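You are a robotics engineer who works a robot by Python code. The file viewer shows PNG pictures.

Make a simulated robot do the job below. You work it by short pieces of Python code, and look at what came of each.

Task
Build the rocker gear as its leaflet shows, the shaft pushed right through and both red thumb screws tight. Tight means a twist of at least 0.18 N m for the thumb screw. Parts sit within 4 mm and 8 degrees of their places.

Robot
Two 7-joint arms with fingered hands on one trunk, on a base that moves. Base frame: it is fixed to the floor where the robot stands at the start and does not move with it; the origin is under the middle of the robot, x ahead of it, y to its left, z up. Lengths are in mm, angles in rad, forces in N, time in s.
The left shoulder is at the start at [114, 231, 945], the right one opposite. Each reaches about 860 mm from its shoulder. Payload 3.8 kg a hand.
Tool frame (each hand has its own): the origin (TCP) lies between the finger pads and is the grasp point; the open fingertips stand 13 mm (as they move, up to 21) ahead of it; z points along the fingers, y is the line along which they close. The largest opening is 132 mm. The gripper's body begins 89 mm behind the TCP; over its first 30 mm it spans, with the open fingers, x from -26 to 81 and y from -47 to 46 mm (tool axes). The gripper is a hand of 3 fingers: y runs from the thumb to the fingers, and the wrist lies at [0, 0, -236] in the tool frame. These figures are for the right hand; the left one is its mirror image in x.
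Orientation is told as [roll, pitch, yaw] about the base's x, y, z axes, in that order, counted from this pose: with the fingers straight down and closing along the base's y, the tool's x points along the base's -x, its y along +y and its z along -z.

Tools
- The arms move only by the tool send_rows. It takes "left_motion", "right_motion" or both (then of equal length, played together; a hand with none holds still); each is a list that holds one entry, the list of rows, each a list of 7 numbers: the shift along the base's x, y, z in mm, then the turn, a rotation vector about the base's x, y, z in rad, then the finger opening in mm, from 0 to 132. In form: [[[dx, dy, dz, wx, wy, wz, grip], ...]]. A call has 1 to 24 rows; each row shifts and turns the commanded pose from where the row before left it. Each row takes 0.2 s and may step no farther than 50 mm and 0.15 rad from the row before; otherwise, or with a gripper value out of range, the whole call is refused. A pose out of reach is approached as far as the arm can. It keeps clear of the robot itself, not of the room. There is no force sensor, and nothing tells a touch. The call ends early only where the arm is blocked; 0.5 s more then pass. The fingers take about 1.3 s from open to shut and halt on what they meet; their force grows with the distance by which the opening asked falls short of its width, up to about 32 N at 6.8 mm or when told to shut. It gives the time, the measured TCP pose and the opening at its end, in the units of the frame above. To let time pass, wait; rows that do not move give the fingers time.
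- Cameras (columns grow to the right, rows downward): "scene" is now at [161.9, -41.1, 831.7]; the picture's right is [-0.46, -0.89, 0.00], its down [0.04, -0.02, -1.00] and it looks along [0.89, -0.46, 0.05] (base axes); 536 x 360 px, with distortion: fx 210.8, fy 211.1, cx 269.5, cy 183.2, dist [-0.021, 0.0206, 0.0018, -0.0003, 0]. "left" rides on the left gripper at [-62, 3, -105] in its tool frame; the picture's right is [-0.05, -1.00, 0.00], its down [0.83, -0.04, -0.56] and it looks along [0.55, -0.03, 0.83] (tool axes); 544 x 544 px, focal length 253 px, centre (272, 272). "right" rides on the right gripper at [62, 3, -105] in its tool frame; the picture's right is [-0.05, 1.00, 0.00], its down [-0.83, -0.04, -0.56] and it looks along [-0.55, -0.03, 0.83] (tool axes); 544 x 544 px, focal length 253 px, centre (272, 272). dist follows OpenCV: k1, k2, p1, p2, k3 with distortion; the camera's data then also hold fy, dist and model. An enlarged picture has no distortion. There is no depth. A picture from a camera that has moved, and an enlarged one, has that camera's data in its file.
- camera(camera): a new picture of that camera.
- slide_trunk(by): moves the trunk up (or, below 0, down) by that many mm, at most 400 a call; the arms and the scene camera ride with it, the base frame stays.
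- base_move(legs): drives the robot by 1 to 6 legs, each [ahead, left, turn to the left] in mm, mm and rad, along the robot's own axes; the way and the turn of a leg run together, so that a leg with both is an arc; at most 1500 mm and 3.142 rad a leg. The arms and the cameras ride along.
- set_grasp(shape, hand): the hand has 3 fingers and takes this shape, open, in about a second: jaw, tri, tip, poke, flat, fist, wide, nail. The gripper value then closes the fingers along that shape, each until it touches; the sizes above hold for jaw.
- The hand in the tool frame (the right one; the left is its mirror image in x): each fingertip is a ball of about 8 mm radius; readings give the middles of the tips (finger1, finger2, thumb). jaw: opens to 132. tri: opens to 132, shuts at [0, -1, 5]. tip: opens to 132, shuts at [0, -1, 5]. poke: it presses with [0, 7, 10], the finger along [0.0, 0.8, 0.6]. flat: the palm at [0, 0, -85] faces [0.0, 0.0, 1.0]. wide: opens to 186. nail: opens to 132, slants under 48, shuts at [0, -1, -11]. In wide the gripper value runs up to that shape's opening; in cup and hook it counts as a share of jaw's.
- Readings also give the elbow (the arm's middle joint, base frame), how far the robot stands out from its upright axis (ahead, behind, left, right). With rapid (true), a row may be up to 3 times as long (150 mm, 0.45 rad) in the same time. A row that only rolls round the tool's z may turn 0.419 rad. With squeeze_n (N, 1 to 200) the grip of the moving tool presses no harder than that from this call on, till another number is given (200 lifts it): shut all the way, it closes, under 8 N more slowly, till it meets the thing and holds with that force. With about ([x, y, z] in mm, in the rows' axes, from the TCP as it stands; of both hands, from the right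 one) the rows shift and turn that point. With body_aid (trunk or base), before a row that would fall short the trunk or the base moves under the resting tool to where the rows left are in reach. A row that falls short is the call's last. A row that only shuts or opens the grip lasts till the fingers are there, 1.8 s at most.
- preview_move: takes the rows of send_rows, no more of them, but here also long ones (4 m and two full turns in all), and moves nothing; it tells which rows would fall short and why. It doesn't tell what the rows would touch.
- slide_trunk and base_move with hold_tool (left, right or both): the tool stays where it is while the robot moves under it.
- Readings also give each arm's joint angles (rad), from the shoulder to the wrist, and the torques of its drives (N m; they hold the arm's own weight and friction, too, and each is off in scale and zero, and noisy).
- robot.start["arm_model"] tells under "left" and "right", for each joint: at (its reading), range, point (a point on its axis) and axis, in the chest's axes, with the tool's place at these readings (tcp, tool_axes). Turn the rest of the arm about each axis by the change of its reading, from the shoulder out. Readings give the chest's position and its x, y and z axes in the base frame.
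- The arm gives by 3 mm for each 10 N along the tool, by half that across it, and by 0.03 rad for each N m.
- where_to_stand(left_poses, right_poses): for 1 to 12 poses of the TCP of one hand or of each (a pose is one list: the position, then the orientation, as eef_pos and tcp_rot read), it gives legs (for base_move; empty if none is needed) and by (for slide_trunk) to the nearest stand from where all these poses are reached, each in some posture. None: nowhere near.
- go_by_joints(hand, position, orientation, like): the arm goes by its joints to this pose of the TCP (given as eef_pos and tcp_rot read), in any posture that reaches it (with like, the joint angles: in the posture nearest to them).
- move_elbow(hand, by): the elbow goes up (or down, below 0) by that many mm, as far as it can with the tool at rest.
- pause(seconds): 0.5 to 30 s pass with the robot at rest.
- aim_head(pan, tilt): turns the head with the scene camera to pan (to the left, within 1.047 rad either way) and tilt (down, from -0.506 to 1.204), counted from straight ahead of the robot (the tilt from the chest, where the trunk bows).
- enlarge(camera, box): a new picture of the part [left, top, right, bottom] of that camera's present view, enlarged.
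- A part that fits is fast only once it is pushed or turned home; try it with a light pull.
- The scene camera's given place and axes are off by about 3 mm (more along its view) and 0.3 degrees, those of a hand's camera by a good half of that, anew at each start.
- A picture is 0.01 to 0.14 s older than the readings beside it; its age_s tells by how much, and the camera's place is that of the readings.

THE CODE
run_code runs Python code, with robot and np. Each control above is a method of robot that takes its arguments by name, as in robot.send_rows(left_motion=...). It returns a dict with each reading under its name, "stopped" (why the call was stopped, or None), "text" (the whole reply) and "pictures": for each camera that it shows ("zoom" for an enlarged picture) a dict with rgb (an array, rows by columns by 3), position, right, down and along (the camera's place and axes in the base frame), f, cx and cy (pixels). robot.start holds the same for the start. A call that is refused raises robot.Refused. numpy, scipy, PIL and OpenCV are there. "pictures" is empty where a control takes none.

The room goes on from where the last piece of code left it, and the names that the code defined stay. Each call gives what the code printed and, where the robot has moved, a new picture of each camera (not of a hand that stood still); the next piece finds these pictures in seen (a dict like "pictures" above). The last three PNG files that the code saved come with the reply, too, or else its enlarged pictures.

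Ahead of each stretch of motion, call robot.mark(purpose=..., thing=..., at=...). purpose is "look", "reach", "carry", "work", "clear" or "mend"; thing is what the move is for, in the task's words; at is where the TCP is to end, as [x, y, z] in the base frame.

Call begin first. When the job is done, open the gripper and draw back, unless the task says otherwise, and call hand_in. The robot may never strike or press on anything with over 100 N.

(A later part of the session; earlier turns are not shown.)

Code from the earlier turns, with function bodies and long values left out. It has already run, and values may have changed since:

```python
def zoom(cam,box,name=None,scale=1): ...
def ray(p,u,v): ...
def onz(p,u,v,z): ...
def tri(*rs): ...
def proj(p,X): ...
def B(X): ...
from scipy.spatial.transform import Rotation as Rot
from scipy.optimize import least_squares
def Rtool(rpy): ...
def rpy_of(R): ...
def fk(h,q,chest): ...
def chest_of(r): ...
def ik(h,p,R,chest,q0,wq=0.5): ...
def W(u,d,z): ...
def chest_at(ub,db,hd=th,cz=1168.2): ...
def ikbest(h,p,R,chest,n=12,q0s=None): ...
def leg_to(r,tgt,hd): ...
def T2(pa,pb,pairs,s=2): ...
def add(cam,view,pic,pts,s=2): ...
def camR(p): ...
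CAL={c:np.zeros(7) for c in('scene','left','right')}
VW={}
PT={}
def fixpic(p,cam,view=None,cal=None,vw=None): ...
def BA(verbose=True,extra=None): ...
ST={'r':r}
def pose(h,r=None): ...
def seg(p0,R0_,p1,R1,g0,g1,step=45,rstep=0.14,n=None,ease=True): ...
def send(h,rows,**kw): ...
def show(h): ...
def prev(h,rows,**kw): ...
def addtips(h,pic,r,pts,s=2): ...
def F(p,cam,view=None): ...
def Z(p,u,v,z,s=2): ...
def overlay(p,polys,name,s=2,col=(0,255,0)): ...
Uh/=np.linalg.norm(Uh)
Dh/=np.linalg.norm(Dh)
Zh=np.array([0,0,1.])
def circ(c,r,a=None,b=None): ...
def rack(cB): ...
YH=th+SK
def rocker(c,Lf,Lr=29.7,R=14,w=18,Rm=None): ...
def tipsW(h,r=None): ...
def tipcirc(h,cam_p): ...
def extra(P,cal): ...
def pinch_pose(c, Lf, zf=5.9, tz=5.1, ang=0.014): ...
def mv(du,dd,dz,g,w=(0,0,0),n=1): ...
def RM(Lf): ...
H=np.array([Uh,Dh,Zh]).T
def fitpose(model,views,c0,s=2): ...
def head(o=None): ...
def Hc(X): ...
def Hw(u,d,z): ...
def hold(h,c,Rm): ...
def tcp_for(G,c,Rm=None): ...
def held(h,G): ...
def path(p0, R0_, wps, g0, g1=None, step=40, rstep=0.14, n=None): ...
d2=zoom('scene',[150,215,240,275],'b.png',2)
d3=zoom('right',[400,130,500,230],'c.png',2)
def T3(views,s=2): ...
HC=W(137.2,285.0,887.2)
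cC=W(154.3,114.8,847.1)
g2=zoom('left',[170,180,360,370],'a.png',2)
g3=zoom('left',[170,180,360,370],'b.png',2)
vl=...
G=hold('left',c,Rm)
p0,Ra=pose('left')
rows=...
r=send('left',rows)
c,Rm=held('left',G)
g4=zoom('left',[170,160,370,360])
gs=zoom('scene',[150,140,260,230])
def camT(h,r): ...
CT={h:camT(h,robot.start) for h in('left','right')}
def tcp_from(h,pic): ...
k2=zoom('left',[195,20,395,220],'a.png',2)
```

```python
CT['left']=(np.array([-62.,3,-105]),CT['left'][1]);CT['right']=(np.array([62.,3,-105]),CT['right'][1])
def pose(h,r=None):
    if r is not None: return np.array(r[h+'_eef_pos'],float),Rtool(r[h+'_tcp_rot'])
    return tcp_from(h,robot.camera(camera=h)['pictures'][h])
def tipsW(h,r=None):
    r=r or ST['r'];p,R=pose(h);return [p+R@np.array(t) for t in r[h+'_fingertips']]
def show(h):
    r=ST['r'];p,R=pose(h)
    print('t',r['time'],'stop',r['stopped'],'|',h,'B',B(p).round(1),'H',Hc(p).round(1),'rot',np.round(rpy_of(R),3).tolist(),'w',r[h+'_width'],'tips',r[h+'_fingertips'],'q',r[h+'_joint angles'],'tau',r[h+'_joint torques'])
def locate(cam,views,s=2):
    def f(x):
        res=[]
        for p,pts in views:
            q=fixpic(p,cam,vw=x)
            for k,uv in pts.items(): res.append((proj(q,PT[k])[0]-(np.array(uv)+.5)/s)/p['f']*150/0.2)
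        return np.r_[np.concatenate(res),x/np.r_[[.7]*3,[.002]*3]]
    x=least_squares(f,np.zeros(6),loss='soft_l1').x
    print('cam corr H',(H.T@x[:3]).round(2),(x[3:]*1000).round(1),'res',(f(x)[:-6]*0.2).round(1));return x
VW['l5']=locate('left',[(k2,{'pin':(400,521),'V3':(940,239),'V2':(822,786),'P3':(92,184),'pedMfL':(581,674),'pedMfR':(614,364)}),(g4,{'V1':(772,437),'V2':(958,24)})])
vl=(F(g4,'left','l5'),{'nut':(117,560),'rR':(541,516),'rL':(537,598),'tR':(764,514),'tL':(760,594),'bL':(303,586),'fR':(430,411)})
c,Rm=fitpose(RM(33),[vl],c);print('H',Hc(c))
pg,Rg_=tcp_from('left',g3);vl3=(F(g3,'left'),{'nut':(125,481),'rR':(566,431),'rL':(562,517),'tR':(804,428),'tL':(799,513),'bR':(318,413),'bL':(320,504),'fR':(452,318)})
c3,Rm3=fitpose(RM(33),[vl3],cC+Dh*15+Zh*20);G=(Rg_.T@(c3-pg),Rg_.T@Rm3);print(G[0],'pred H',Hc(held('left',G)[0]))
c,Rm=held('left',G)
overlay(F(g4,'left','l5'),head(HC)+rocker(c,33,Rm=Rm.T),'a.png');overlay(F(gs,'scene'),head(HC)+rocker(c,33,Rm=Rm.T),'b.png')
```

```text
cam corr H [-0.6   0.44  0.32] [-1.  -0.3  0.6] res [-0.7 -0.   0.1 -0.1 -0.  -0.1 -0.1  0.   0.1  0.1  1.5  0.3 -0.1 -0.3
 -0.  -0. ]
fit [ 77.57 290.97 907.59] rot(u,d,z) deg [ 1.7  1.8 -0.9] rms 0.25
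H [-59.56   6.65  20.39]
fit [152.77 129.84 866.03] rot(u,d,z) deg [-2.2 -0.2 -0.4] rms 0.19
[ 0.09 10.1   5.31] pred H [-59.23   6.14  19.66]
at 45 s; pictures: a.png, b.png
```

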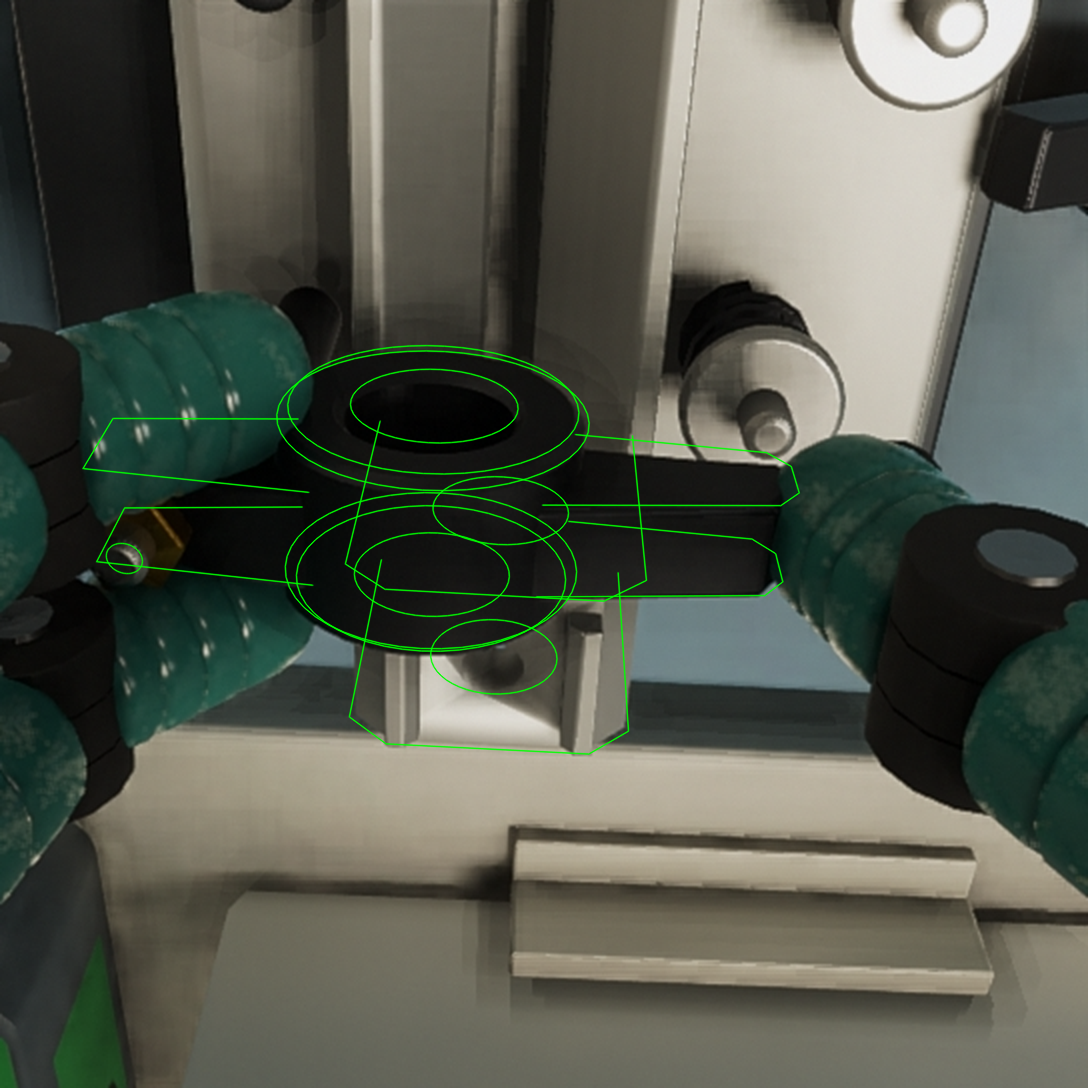

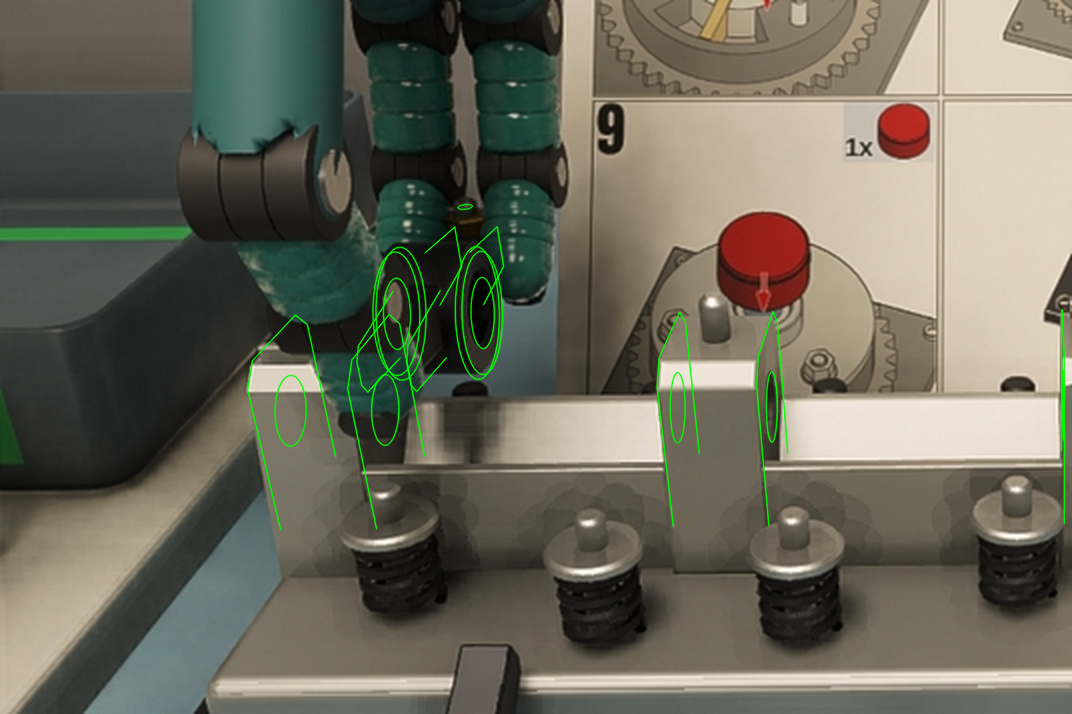

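```python
r=send('left',mv(-0.7,0,-7,34)+mv(-1.0,0,-5.5,34)+mv(-1.0,-1.2,-2,34)+mv(0,-2.6,-2.8,34)+mv(0,-2.6,-2.6,34))
c,Rm=held('left',G);print('pred',Hc(c))
g4=zoom('left',[170,160,370,360]);gs=zoom('scene',[150,150,260,240])
ct=Hw(-63,0,0)
overlay(F(g4,'left','l5'),head(HC)+rocker(ct,33),'a.png');overlay(F(gs,'scene'),head(HC)+rocker(ct,33),'b.png')
e3=zoom('right',[440,175,540,275],'c.png',2)
```

```text
t 46.3 stop None | left B [ 76.4 275.4 893.2] H [-60.9  -8.9   6. ] rot [0.007, 0.002, -1.749] w 41.2 tips [[-11.8, 28.5, 4.7], [12.1, 29.4, 5.3], [0.5, -28.9, 4.5]] q [1.742, 0.887, -1.59, 1.634, -1.468, 1.276, -2.03] tau [12.42, 4.22, 5.11, -0.56, 0.18, 0.01, -0.07]
pred [-61.12   1.21   0.8 ]
at 46 s; pictures: scene, left, a.png, b.png, c.png
```

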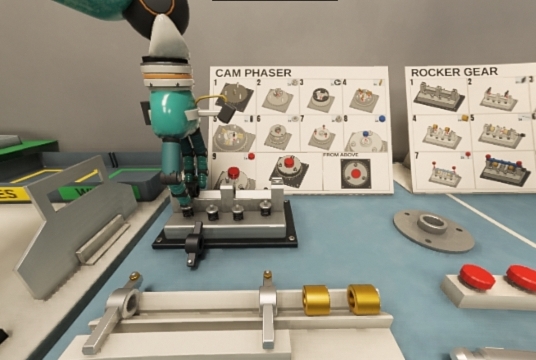

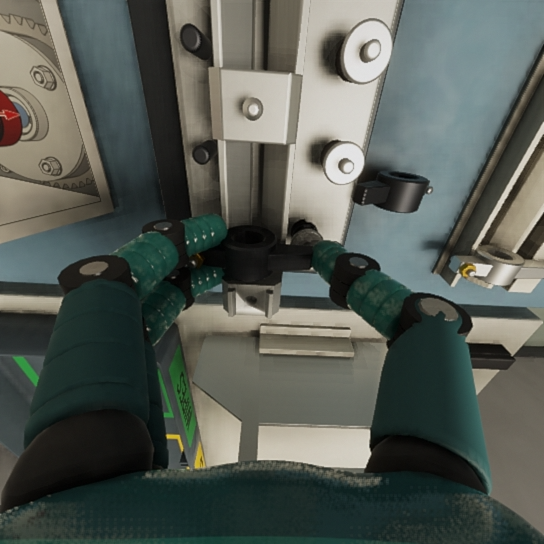

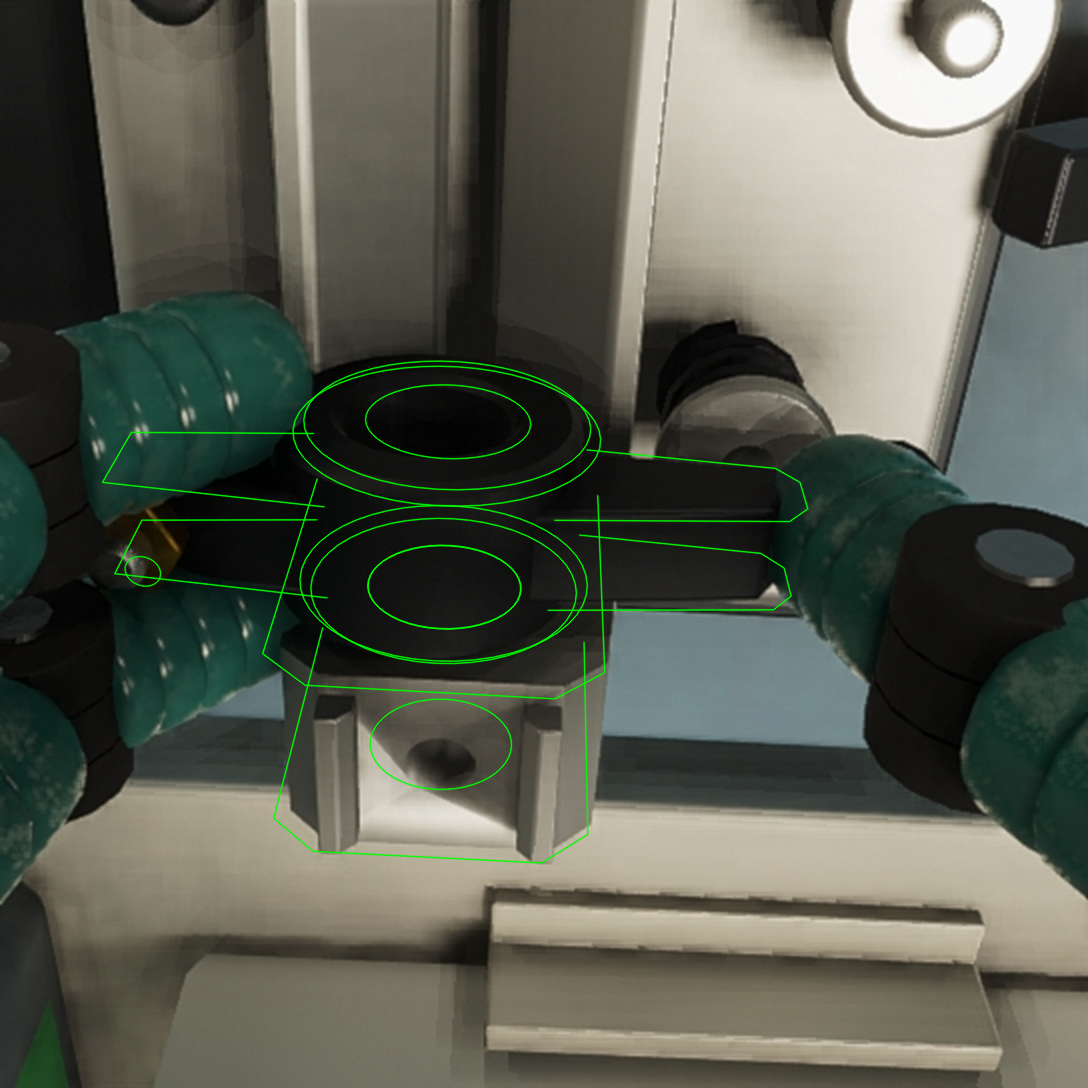

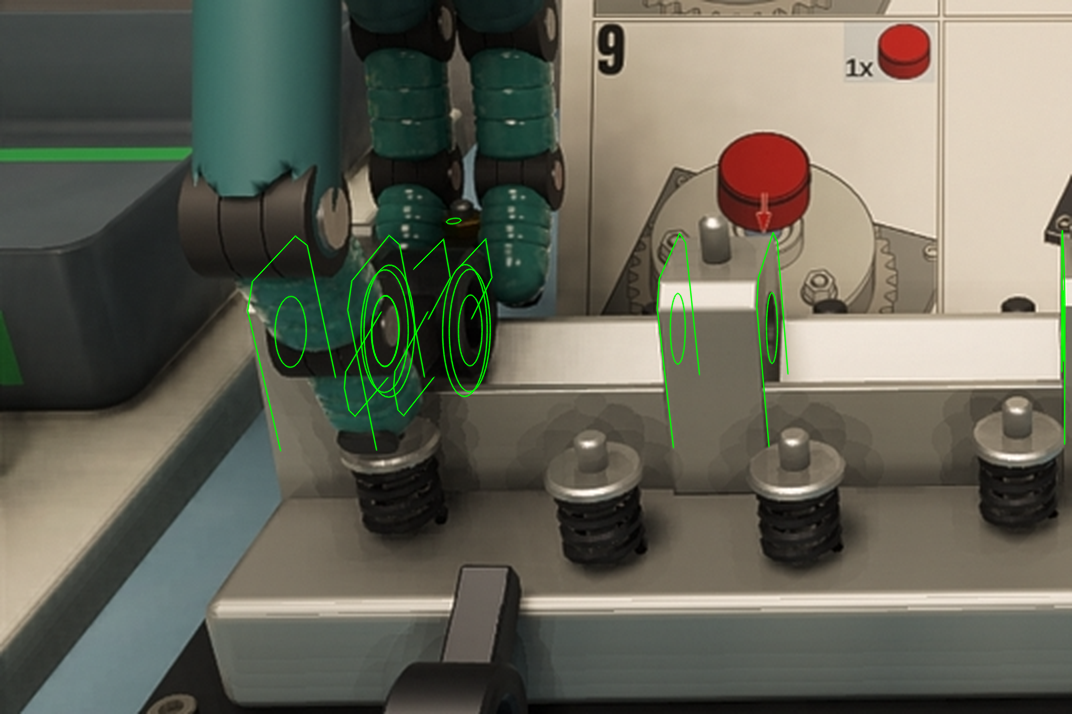

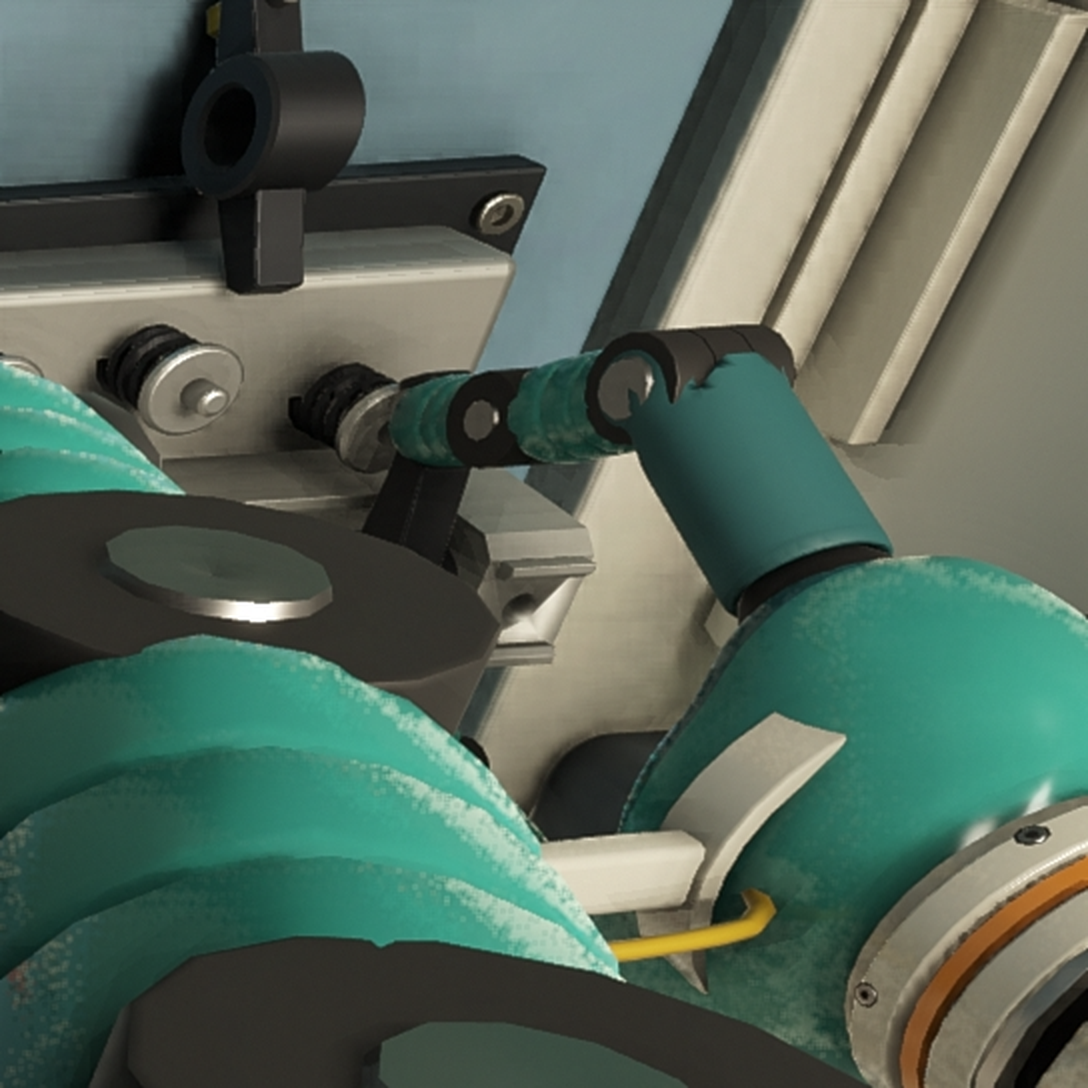

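```python
GT=np.array([0,25,33,42,48,53,70,132.]);DT=np.array([12,34.5,45,57,65,70,87,149.])
FZ=np.array([3,3.7,4.3,5,5,5,5.1,5.2]);TZ=np.array([1,1.7,2.8,3.8,3.9,4,4,4.0])
def hand_from(u,Pf,Pt,O=None,side=-1):
    # fingers' point and thumb point (d,z) in the head's axes about O -> TCP pose and opening
    O=HC if O is None else O
    Pf=np.array(Pf,float);Pt=np.array(Pt,float);L=np.linalg.norm(Pf-Pt);g=float(np.interp(L,DT,GT))
    fz=np.interp(g,GT,FZ);tz=np.interp(g,GT,TZ)
    ang=np.arctan2(Pf[1]-Pt[1],Pf[0]-Pt[0])-np.arctan2(-(fz-tz),L)
    R=Rot.from_rotvec(ang*Uh).as_matrix()@Rtool([0,0,YH-np.pi/2])
    mid=O+Uh*u+Dh*(Pf[0]+Pt[0])/2+Zh*(Pf[1]+Pt[1])/2
    return mid-R@np.array([0,-0.4,(fz+tz)/2]),R,g
def rows_to(p0,R0_,states):
    rows=[]
    for p,R,g in states:
        rows.append([float(v) for v in np.r_[p-p0,Rot.from_matrix(R@R0_.T).as_rotvec(),g]]);p0,R0_=p,R
    return rows
Oc=HC-VW['l5'][:3]   # where the head reads in this arm posture
p0,Ra=pose('left')
uu=-63.2
S_=[hand_from(uu,(19.4,1.2),(-38.6,1.6),Oc),hand_from(uu,(20.7,1.4),(-44.5,3),Oc),hand_from(uu,(21,1.5),(-44,10),Oc),hand_from(uu,(21.3,1.5),(-42,17),Oc),hand_from(uu,(21.5,1.5),(-33,19),Oc),hand_from(uu,(21.5,1.5),(-26,19),Oc),hand_from(uu,(21.5,1.5),(-20,18),Oc)]
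rows=rows_to(p0,Ra,S_);rows[0][6]=34
for k in(2,3): rows[k][6]=rows[1][6]
print(np.array(rows))
robot.mark(purpose='clear',thing='second dark rocker',at=[float(v) for v in Hw(-63,0,45)])
r=send('left',rows)
print([Hc(t+VW['l5'][:3]).round(1) for t in tipsW('left')])
g4=zoom('left',[170,160,370,360]);gs=zoom('scene',[150,150,260,240])
overlay(F(g4,'left','l5'),rocker(ct,33),'a.png');overlay(F(gs,'scene'),rocker(ct,33),'b.png')
```

```text
[[-0.45  1.77 -0.54 -0.   -0.01 -0.01 34.  ]
 [-2.17  0.41  0.84  0.    0.02  0.   48.22]
 [ 0.85 -0.16  3.48  0.02  0.1  -0.   48.22]
 [ 1.6  -0.3   3.37  0.02  0.11  0.   48.22]
 [ 4.78 -0.9   0.85  0.01  0.07 -0.   42.18]
 [ 3.44 -0.65 -0.49  0.01  0.04  0.   37.22]
 [ 2.87 -0.54 -0.93  0.    0.02 -0.   32.74]]
t 48.2 stop None | left B [ 73.8 286.2 898.9] H [-63.4   2.   11.7] rot [-0.351, -0.0, -1.759] w 30.8 tips [[-12.0, 23.2, 4.1], [12.4, 22.8, 3.7], [-0.5, -16.9, 1.8]] q [1.703, 0.686, -1.543, 1.115, -1.173, 1.595, -2.391] tau [16.18, 3.56, 5.38, -0.78, 0.39, 0.68, -0.21]
[array([-52. ,  22.7,   0.2]), array([-76.4,  22.5,   0.7]), array([-63.5, -14.1,  16.2])]
at 48 s; pictures: scene, left, a.png, b.png
```

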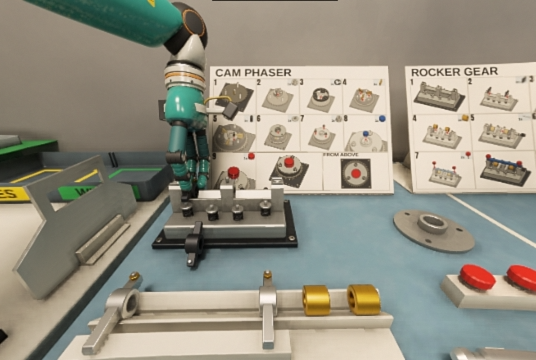

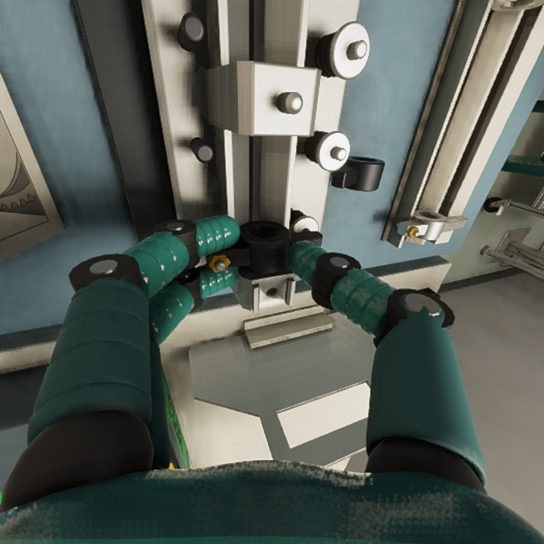

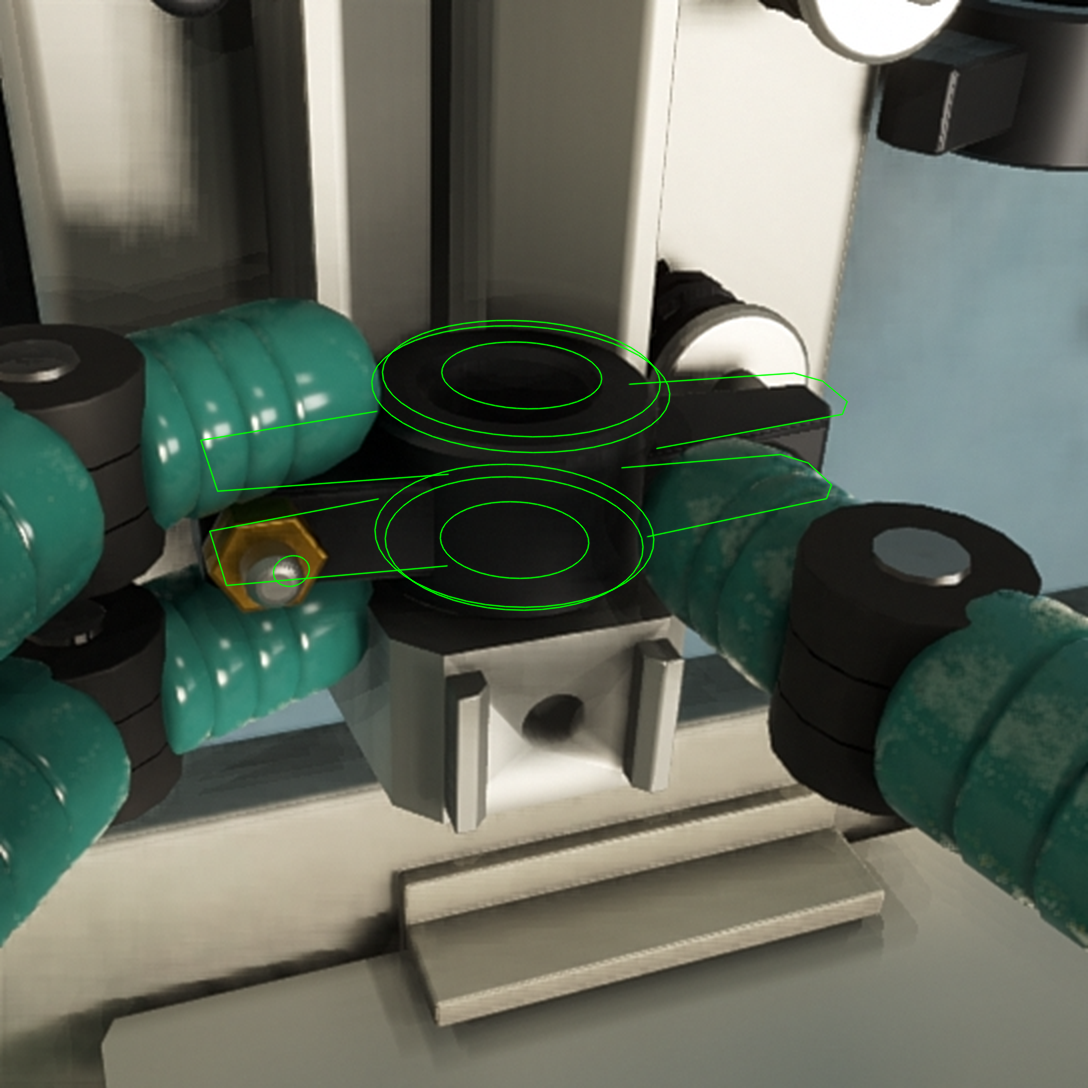

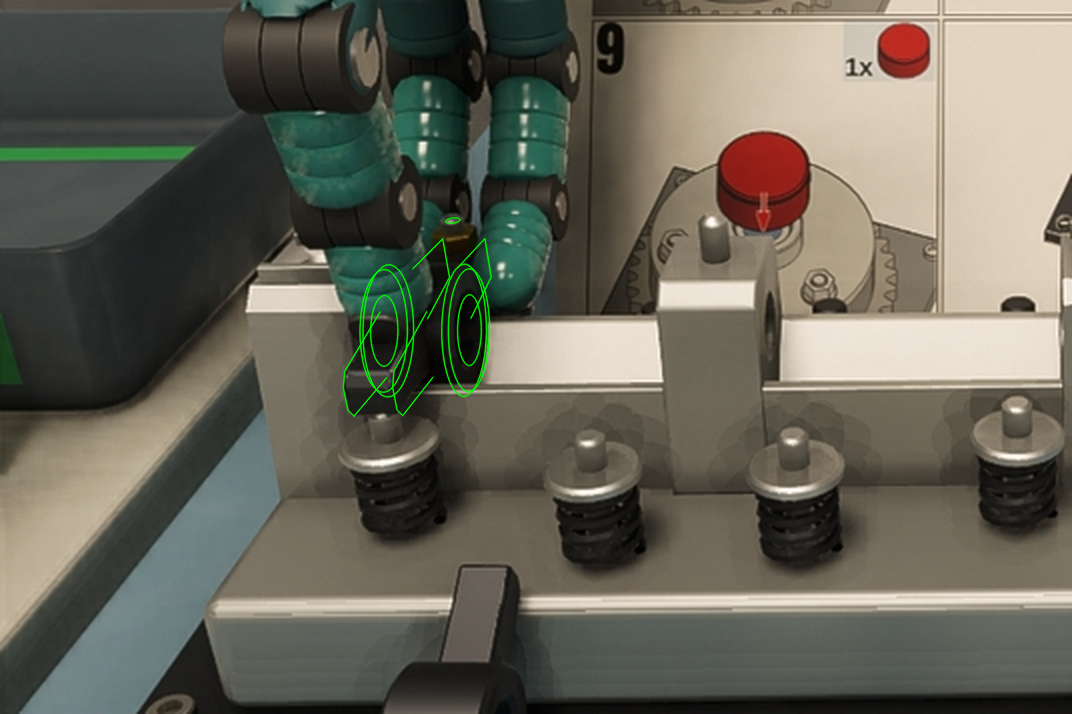

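```python
p0,Ra=pose('left')
S_=[hand_from(uu,(22.3,1.3),(-17.5,13.5),Oc),hand_from(uu,(27,1.7),(-18.5,13),Oc),hand_from(uu,(32,2.2),(-19,13),Oc),hand_from(uu,(37,2.8),(-19.5,13),Oc),hand_from(uu,(42,3.5),(-20,13),Oc)]
rows=rows_to(p0,Ra,S_);rows[0][6]=32.74
for k,g in zip(range(1,5),(36.2,39.6,43,46.5)): rows[k][6]=g
print(np.array(rows))
r=send('left',rows)
print([Hc(t+VW['l5'][:3]).round(1) for t in tipsW('left')])
g4=zoom('left',[170,160,370,360]);gs=zoom('scene',[150,150,260,240])
overlay(F(g4,'left','l5'),rocker(ct,33),'a.png');overlay(F(gs,'scene'),rocker(ct,33),'b.png')
```

```text
[[ 1.06 -1.01 -1.58 -0.02 -0.09  0.   32.74]
 [ 1.76 -0.33  0.4  -0.01 -0.04  0.   36.2 ]
 [ 2.18 -0.41  0.65 -0.01 -0.03  0.   39.6 ]
 [ 2.17 -0.41  0.67 -0.   -0.03 -0.   43.  ]
 [ 2.12 -0.4   0.41 -0.   -0.02 -0.   46.5 ]]
t 49.7 stop None | left B [ 74.6 293.9 898.5] H [-62.5   9.6  11.3] rot [-0.142, -0.003, -1.754] w 50.7 tips [[-12.0, 31.6, 5.1], [12.2, 31.8, 5.3], [0.6, -35.4, 5.5]] q [1.747, 0.796, -1.587, 1.367, -1.292, 1.391, -2.243] tau [15.1, 4.61, 5.57, -1.3, -0.15, -0.04, -0.12]
[array([-51.1,  40.6,   2.2]), array([-75.3,  40.7,   1.9]), array([-63.6, -25.8,  11.2])]
at 50 s; pictures: scene, left, a.png, b.png
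```

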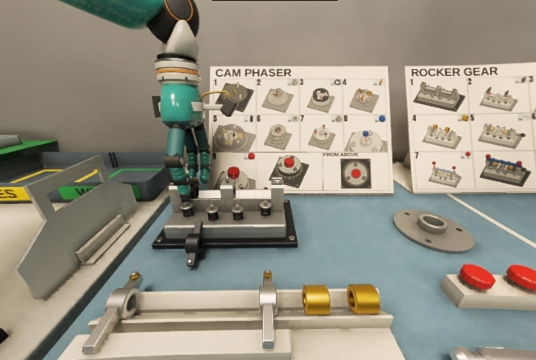

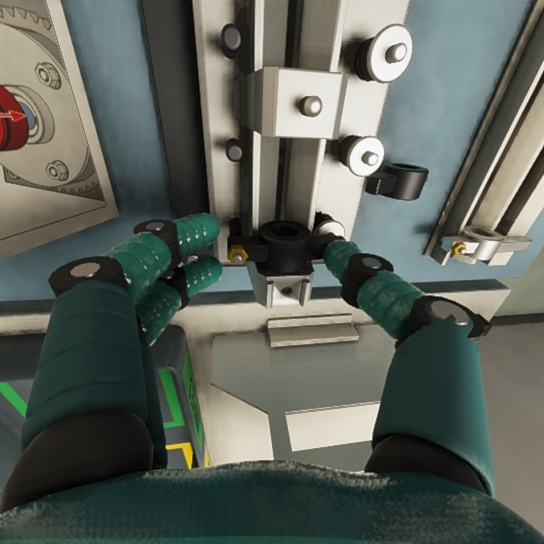

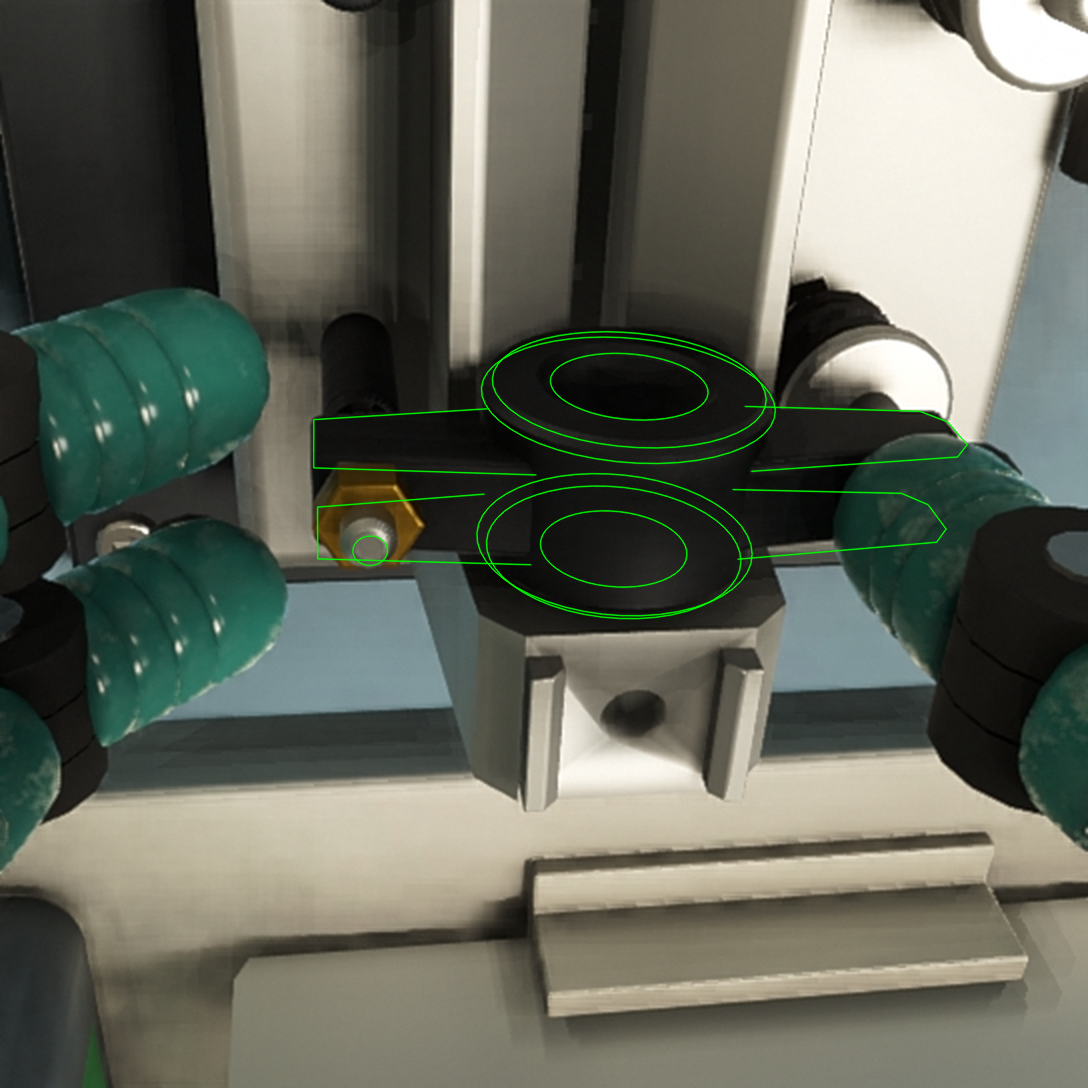

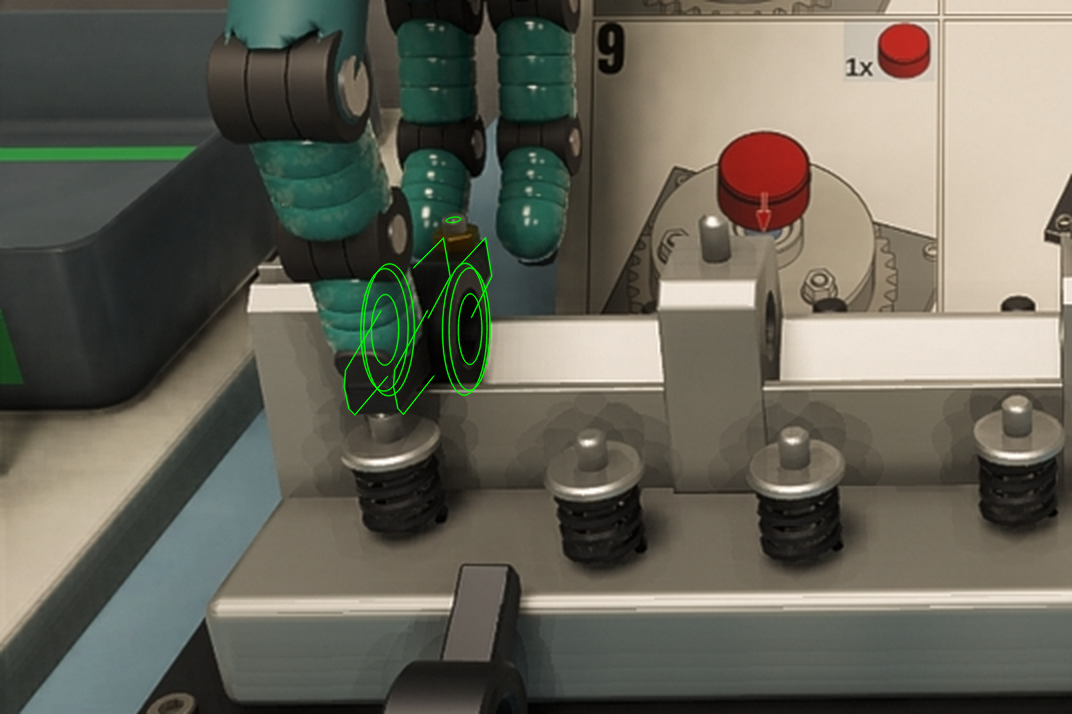

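```python
def toolray(u,v):
    Rc=CT['left'][1];d=Rc@np.array([(u-272)/253.1,(v-272)/253.1,1]);return CT['left'][0]+Rc@CAL['left'][:3],d
def onx(u,v,x):
    o,d=toolray(u,v);return (o+d*(x-o[0])/d[0]).round(1)
for g,pts in {132:[(82,230),(58,274),(440,266),(455,313)],77:[(133,227),(63,274),(399,265),(462,316)],42:[(162,227),(92,269),(356,262),(434,307)],25:[(187,226),(113,264),(338,262),(420,303)]}.items():
    print(g,'F dip',onx(*pts[0],-22.5),'pip',onx(*pts[1],-24),'T dip',onx(*pts[2],-11),'pip',onx(*pts[3],-13))
print('block edge',B(tri(ray(F(d2,'scene','s0'),178/2,145/2),ray(F(d3,'right','r0'),946/2,755/2))[0]))
for n in('x_screw','x_tR','x_tL','x_rootR'): print(n,B(PT[n]))
d2b=zoom('scene',[150,215,240,275],'a.png',2)
d1b=zoom('left',[345,135,445,235],'b.png',2)
```

```text
132 F dip [-22.5  67.3 -24.5] pip [-24.   55.1 -53.6] T dip [-11.  -71.  -18.6] pip [-13.  -57.2 -49.9]
77 F dip [-22.5  51.5 -20. ] pip [-24.   53.9 -53.5] T dip [-11.  -53.4 -19.3] pip [-13.  -58.6 -51.1]
42 F dip [-22.5  41.2 -18.7] pip [-24.   48.2 -50.6] T dip [-11.  -35.7 -18.5] pip [-13.  -51.9 -47.5]
25 F dip [-22.5  32.4 -16.7] pip [-24.   44.1 -47.7] T dip [-11.  -28.  -19.2] pip [-13.  -48.3 -45.8]
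block edge [ 46.08 230.83 855.81]
x_screw [100.34 176.69 840.26]
x_tR [105.45 227.26 867.37]
x_tL [ 96.64 227.27 867.34]
x_rootR [105.25 211.13 858.06]
at 50 s; pictures: a.png, b.png
```

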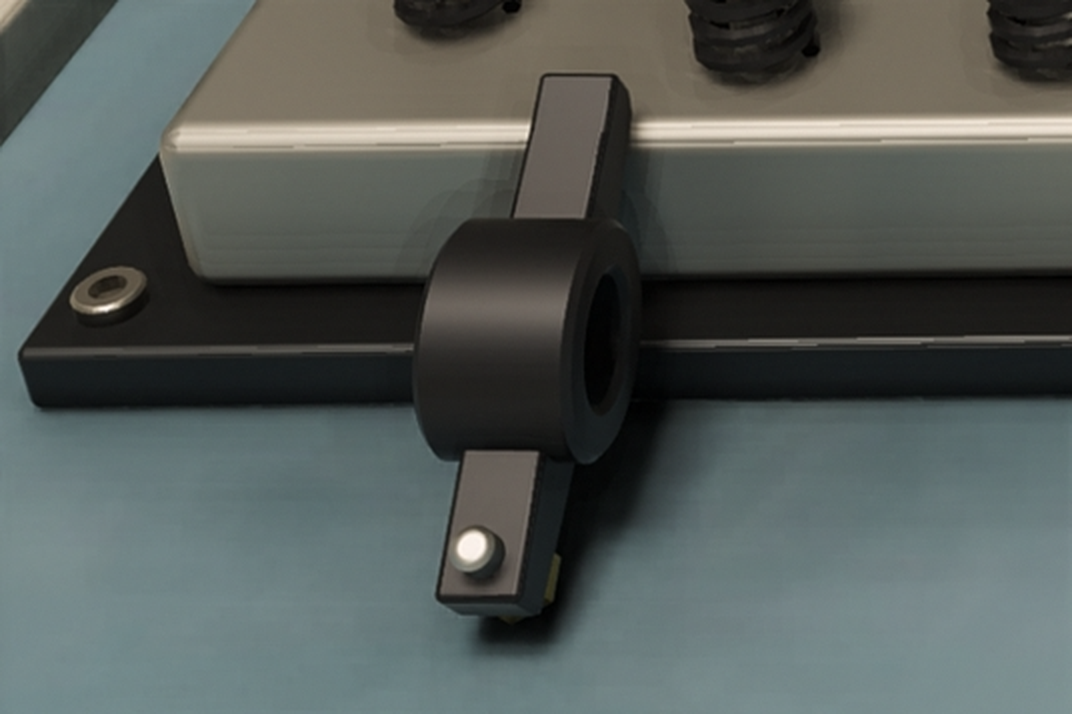

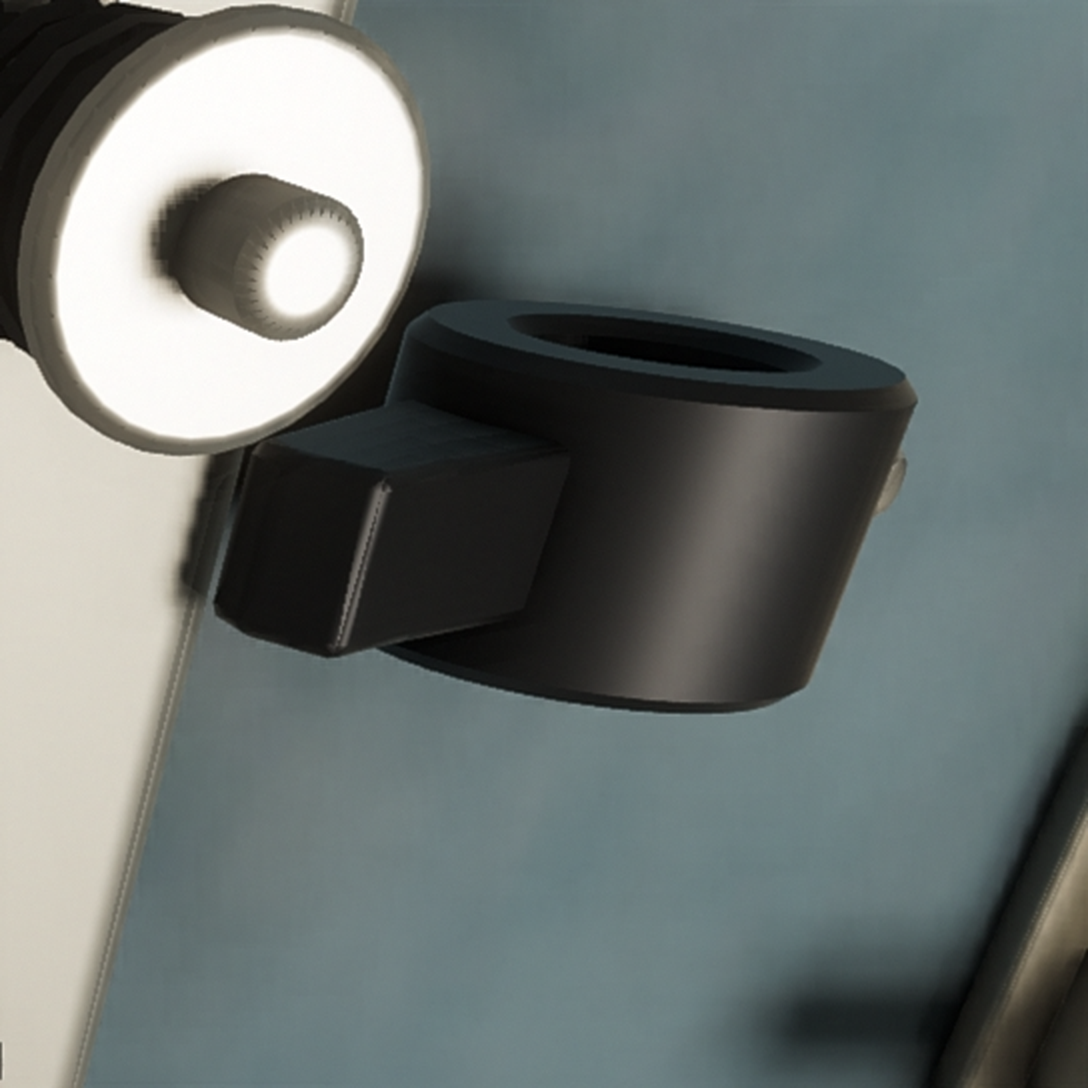

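```python
def hand_from(u,Pf,Pt,O=None,side=-1):
    O=HC if O is None else O
    Pf=np.array(Pf,float);Pt=np.array(Pt,float);L=np.linalg.norm(Pf-Pt);g=float(np.interp(L,DT,GT))
    fz=np.interp(g,GT,FZ);tz=np.interp(g,GT,TZ)
    if side<0: ang=np.arctan2(Pf[1]-Pt[1],Pf[0]-Pt[0])+np.arctan2(fz-tz,L)
    else: ang=np.arctan2(Pt[1]-Pf[1],Pt[0]-Pf[0])-np.arctan2(fz-tz,L)
    R=Rot.from_rotvec(ang*Uh).as_matrix()@Rtool([0,0,YH+side*np.pi/2])
    mid=O+Uh*u+Dh*(Pf[0]+Pt[0])/2+Zh*(Pf[1]+Pt[1])/2
    return mid-R@np.array([0,-0.4,(fz+tz)/2]),R,g
Ob=W(100.9,222.2,858.2)   # wedge point on the fallen rocker's front arm
def fing(dd,dz,al,L=77,u=0,O=None):
    return hand_from(u,(dd,dz),(dd+L*np.cos(al),dz+L*np.sin(al)),Ob if O is None else O,side=1)
ph,Rh,gh=fing(-13,15,np.radians(30))
p0,Ra=pose('left')
Rv=Rtool([0,0,YH-np.pi/2]);Rv2=Rtool([0,0,YH+np.pi/2])
p1=Hw(-58,5,55);p2=Hw(-40,-25,62)
rows=path(p0,Ra,[(p0+Zh*15,Ra),(p1,Rv)],46.5,46.5,n=3)
rows[0][6]=46.5;rows[1][6]=53;rows[2][6]=60
wt=np.array([.7,1,1,1,1,1,1,1,.7]);wt/=wt.sum()
rollrows=[[float(v) for v in np.r_[(p2-p1)*a,0,0,np.pi*a,60]] for a in wt]
rows2=path(p2,Rv2,[(ph+Zh*14-Dh*3,Rh),(ph,Rh)],60,60)
allr=rows+rollrows+rows2
print(len(allr),np.abs(np.array(rows2)[:,3:6]).max());prev('left',allr)
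```

```text
18 0.12098373981756855
every row is in reach
left fingertips at the last pose, as now bent (base frame): [[1136.0, -441.0, 877.0], [1131.0, -465.0, 877.0], [1192.0, -464.0, 910.0]]
at 50 s; pictures: scene
```

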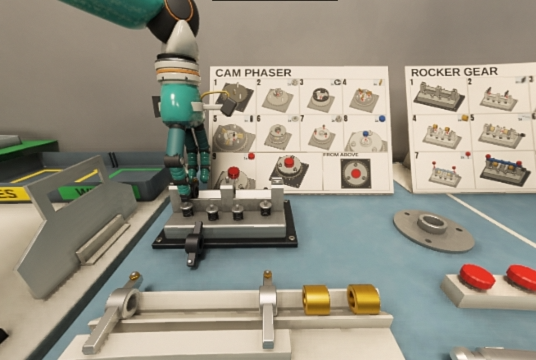

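```python
robot.mark(purpose='mend',thing='fallen dark rocker',at=[float(v) for v in ph])
try:
    r=send('left',allr)
except robot.Refused as e:
    print('refused',e)
print([B(t).round(1) for t in tipsW('left')])
phi=np.radians(32.5)
Rf=H@Rot.from_rotvec([phi-np.pi,0,0]).as_matrix();cf=W(100.6,201,847.7)
g4=zoom('left',[270,150,470,350]);gs=zoom('scene',[130,170,260,280])
f=F(g4,'left');overlay(f,rocker(cf,33,Rm=Rf.T)+tipcirc('left',f),'a.png');f=F(gs,'scene');overlay(f,rocker(cf,33,Rm=Rf.T)+tipcirc('left',f),'b.png')
```

```text
refused row 4 steps farther than a row can; nothing moved
[array([ 86.2, 324.6, 889. ]), array([ 62. , 324.4, 888.7]), array([ 74.5, 258.1, 898.1])]
at 50 s; pictures: scene, a.png, b.png
```

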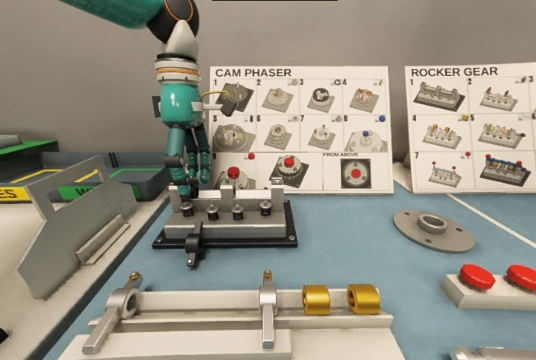

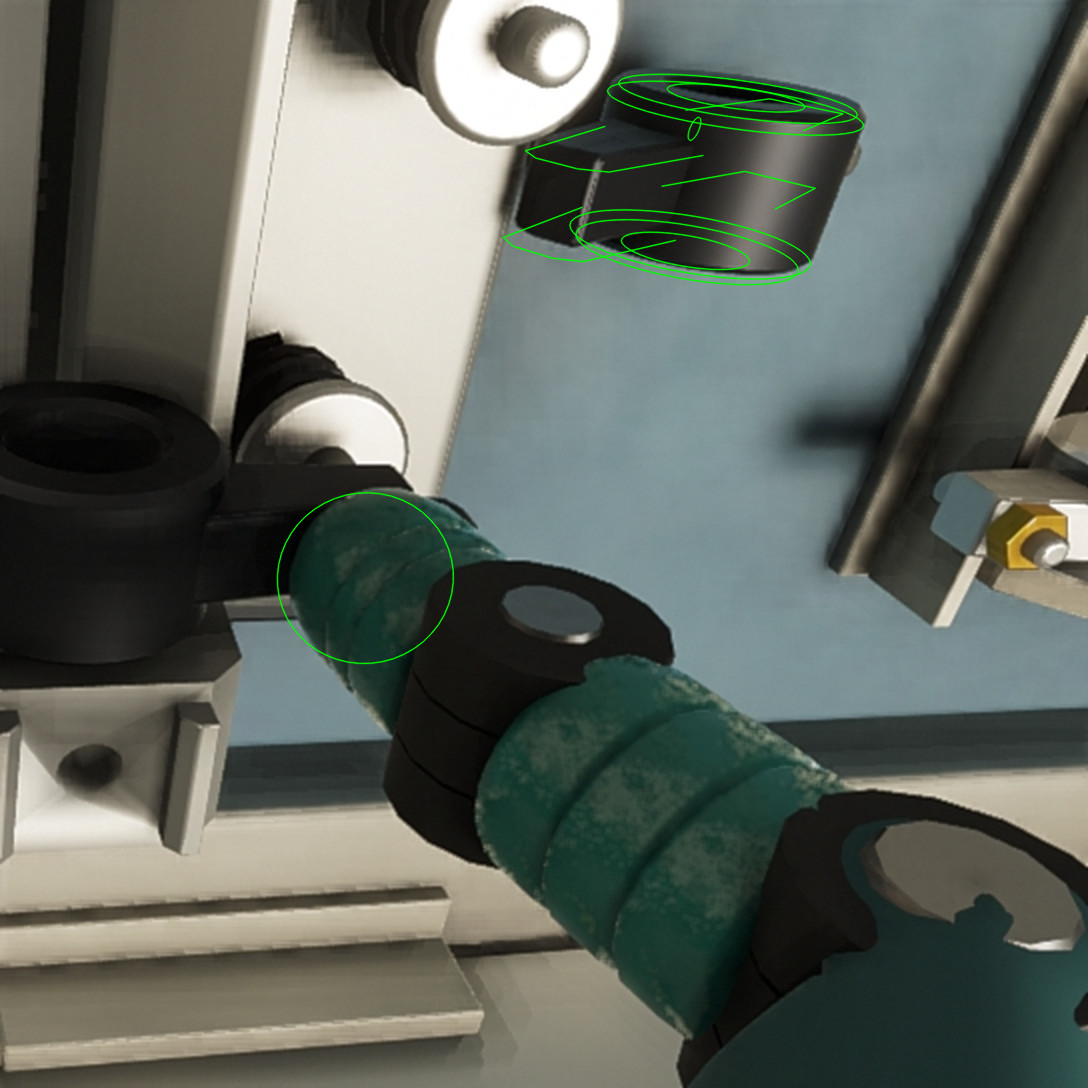

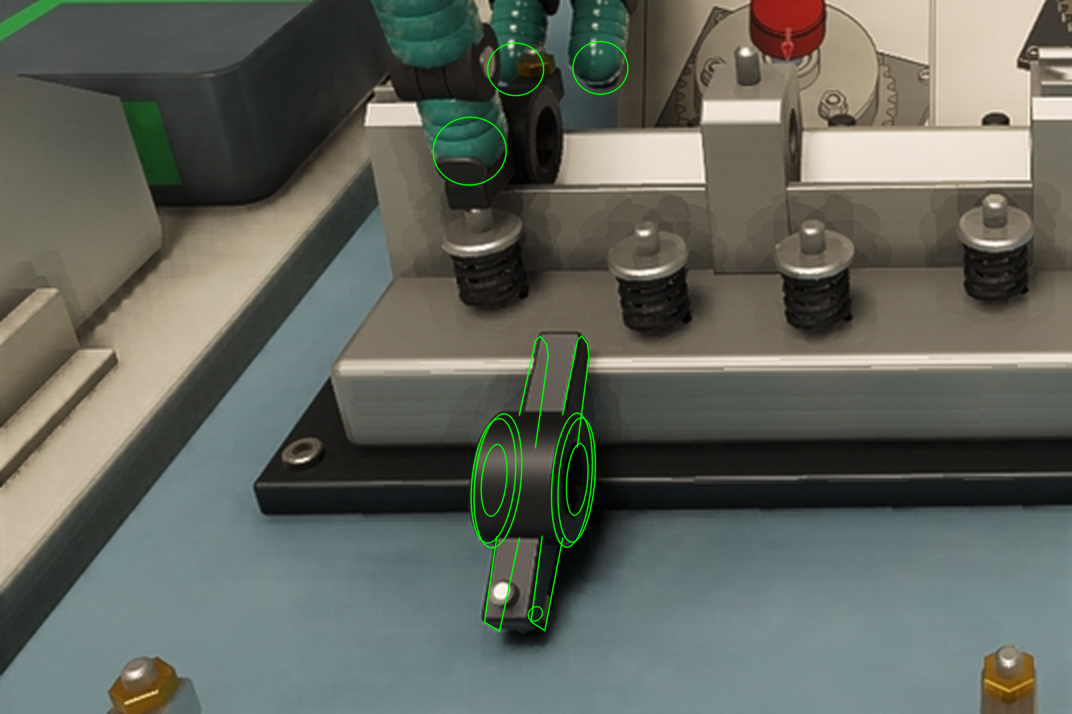

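```python
p0,Ra=pose('left')
p1=Hw(-45,-15,60)
Rv=Rtool([0,0,YH-np.pi/2+0.2]);Rv2=Rtool([0,0,YH+np.pi/2-0.3])
rows=path(p0,Ra,[(p0+Zh*20,Ra),(p1,Rv)],46.5,46.5,n=4)
for k,g in enumerate((46.5,51,56,60)): rows[k][6]=g
wt=np.array([.8,1,1,1,1,1,.9]);wt/=wt.sum()
rollrows=[[0,0,0,0,0,float((np.pi-0.5)*a),60] for a in wt]
rows2=path(p1,Rv2,[(ph+Zh*14-Dh*3,Rh),(ph,Rh)],60,60)
allr=rows+rollrows+rows2
print(np.linalg.norm(np.array(allr)[:,3:6],axis=1))
r=send('left',allr)
print([B(t).round(1) for t in tipsW('left')])
g4=zoom('left',[110,130,330,350]);gs=zoom('scene',[130,170,260,280])
f=F(g4,'left');overlay(f,rocker(cf,33,Rm=Rf.T)+tipcirc('left',f),'a.png');f=F(gs,'scene');overlay(f,rocker(cf,33,Rm=Rf.T)+tipcirc('left',f),'b.png')
```

```text
[0.   0.11 0.09 0.04 0.32 0.39 0.39 0.39 0.39 0.39 0.35 0.06 0.12 0.12
 0.12 0.12 0.07 0.  ]
t 53.8 stop None | left B [102.5 238.7 895.9] H [-35.2 -45.9   8.7] rot [-0.5, 0.002, 1.382] w 59.4 tips [[-11.7, 38.7, 5.3], [12.1, 37.6, 5.2], [0.5, -38.8, 3.6]] q [2.005, 0.871, -1.967, 2.173, -2.157, 1.065, 1.963] tau [12.47, 2.64, 5.34, -1.22, -0.36, 0.18, -0.22]
[array([ 91.2, 207.2, 872.7]), array([115. , 208.3, 873.3]), array([102.7, 274.5, 911.3])]
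at 54 s; pictures: scene, left, a.png, b.png
```

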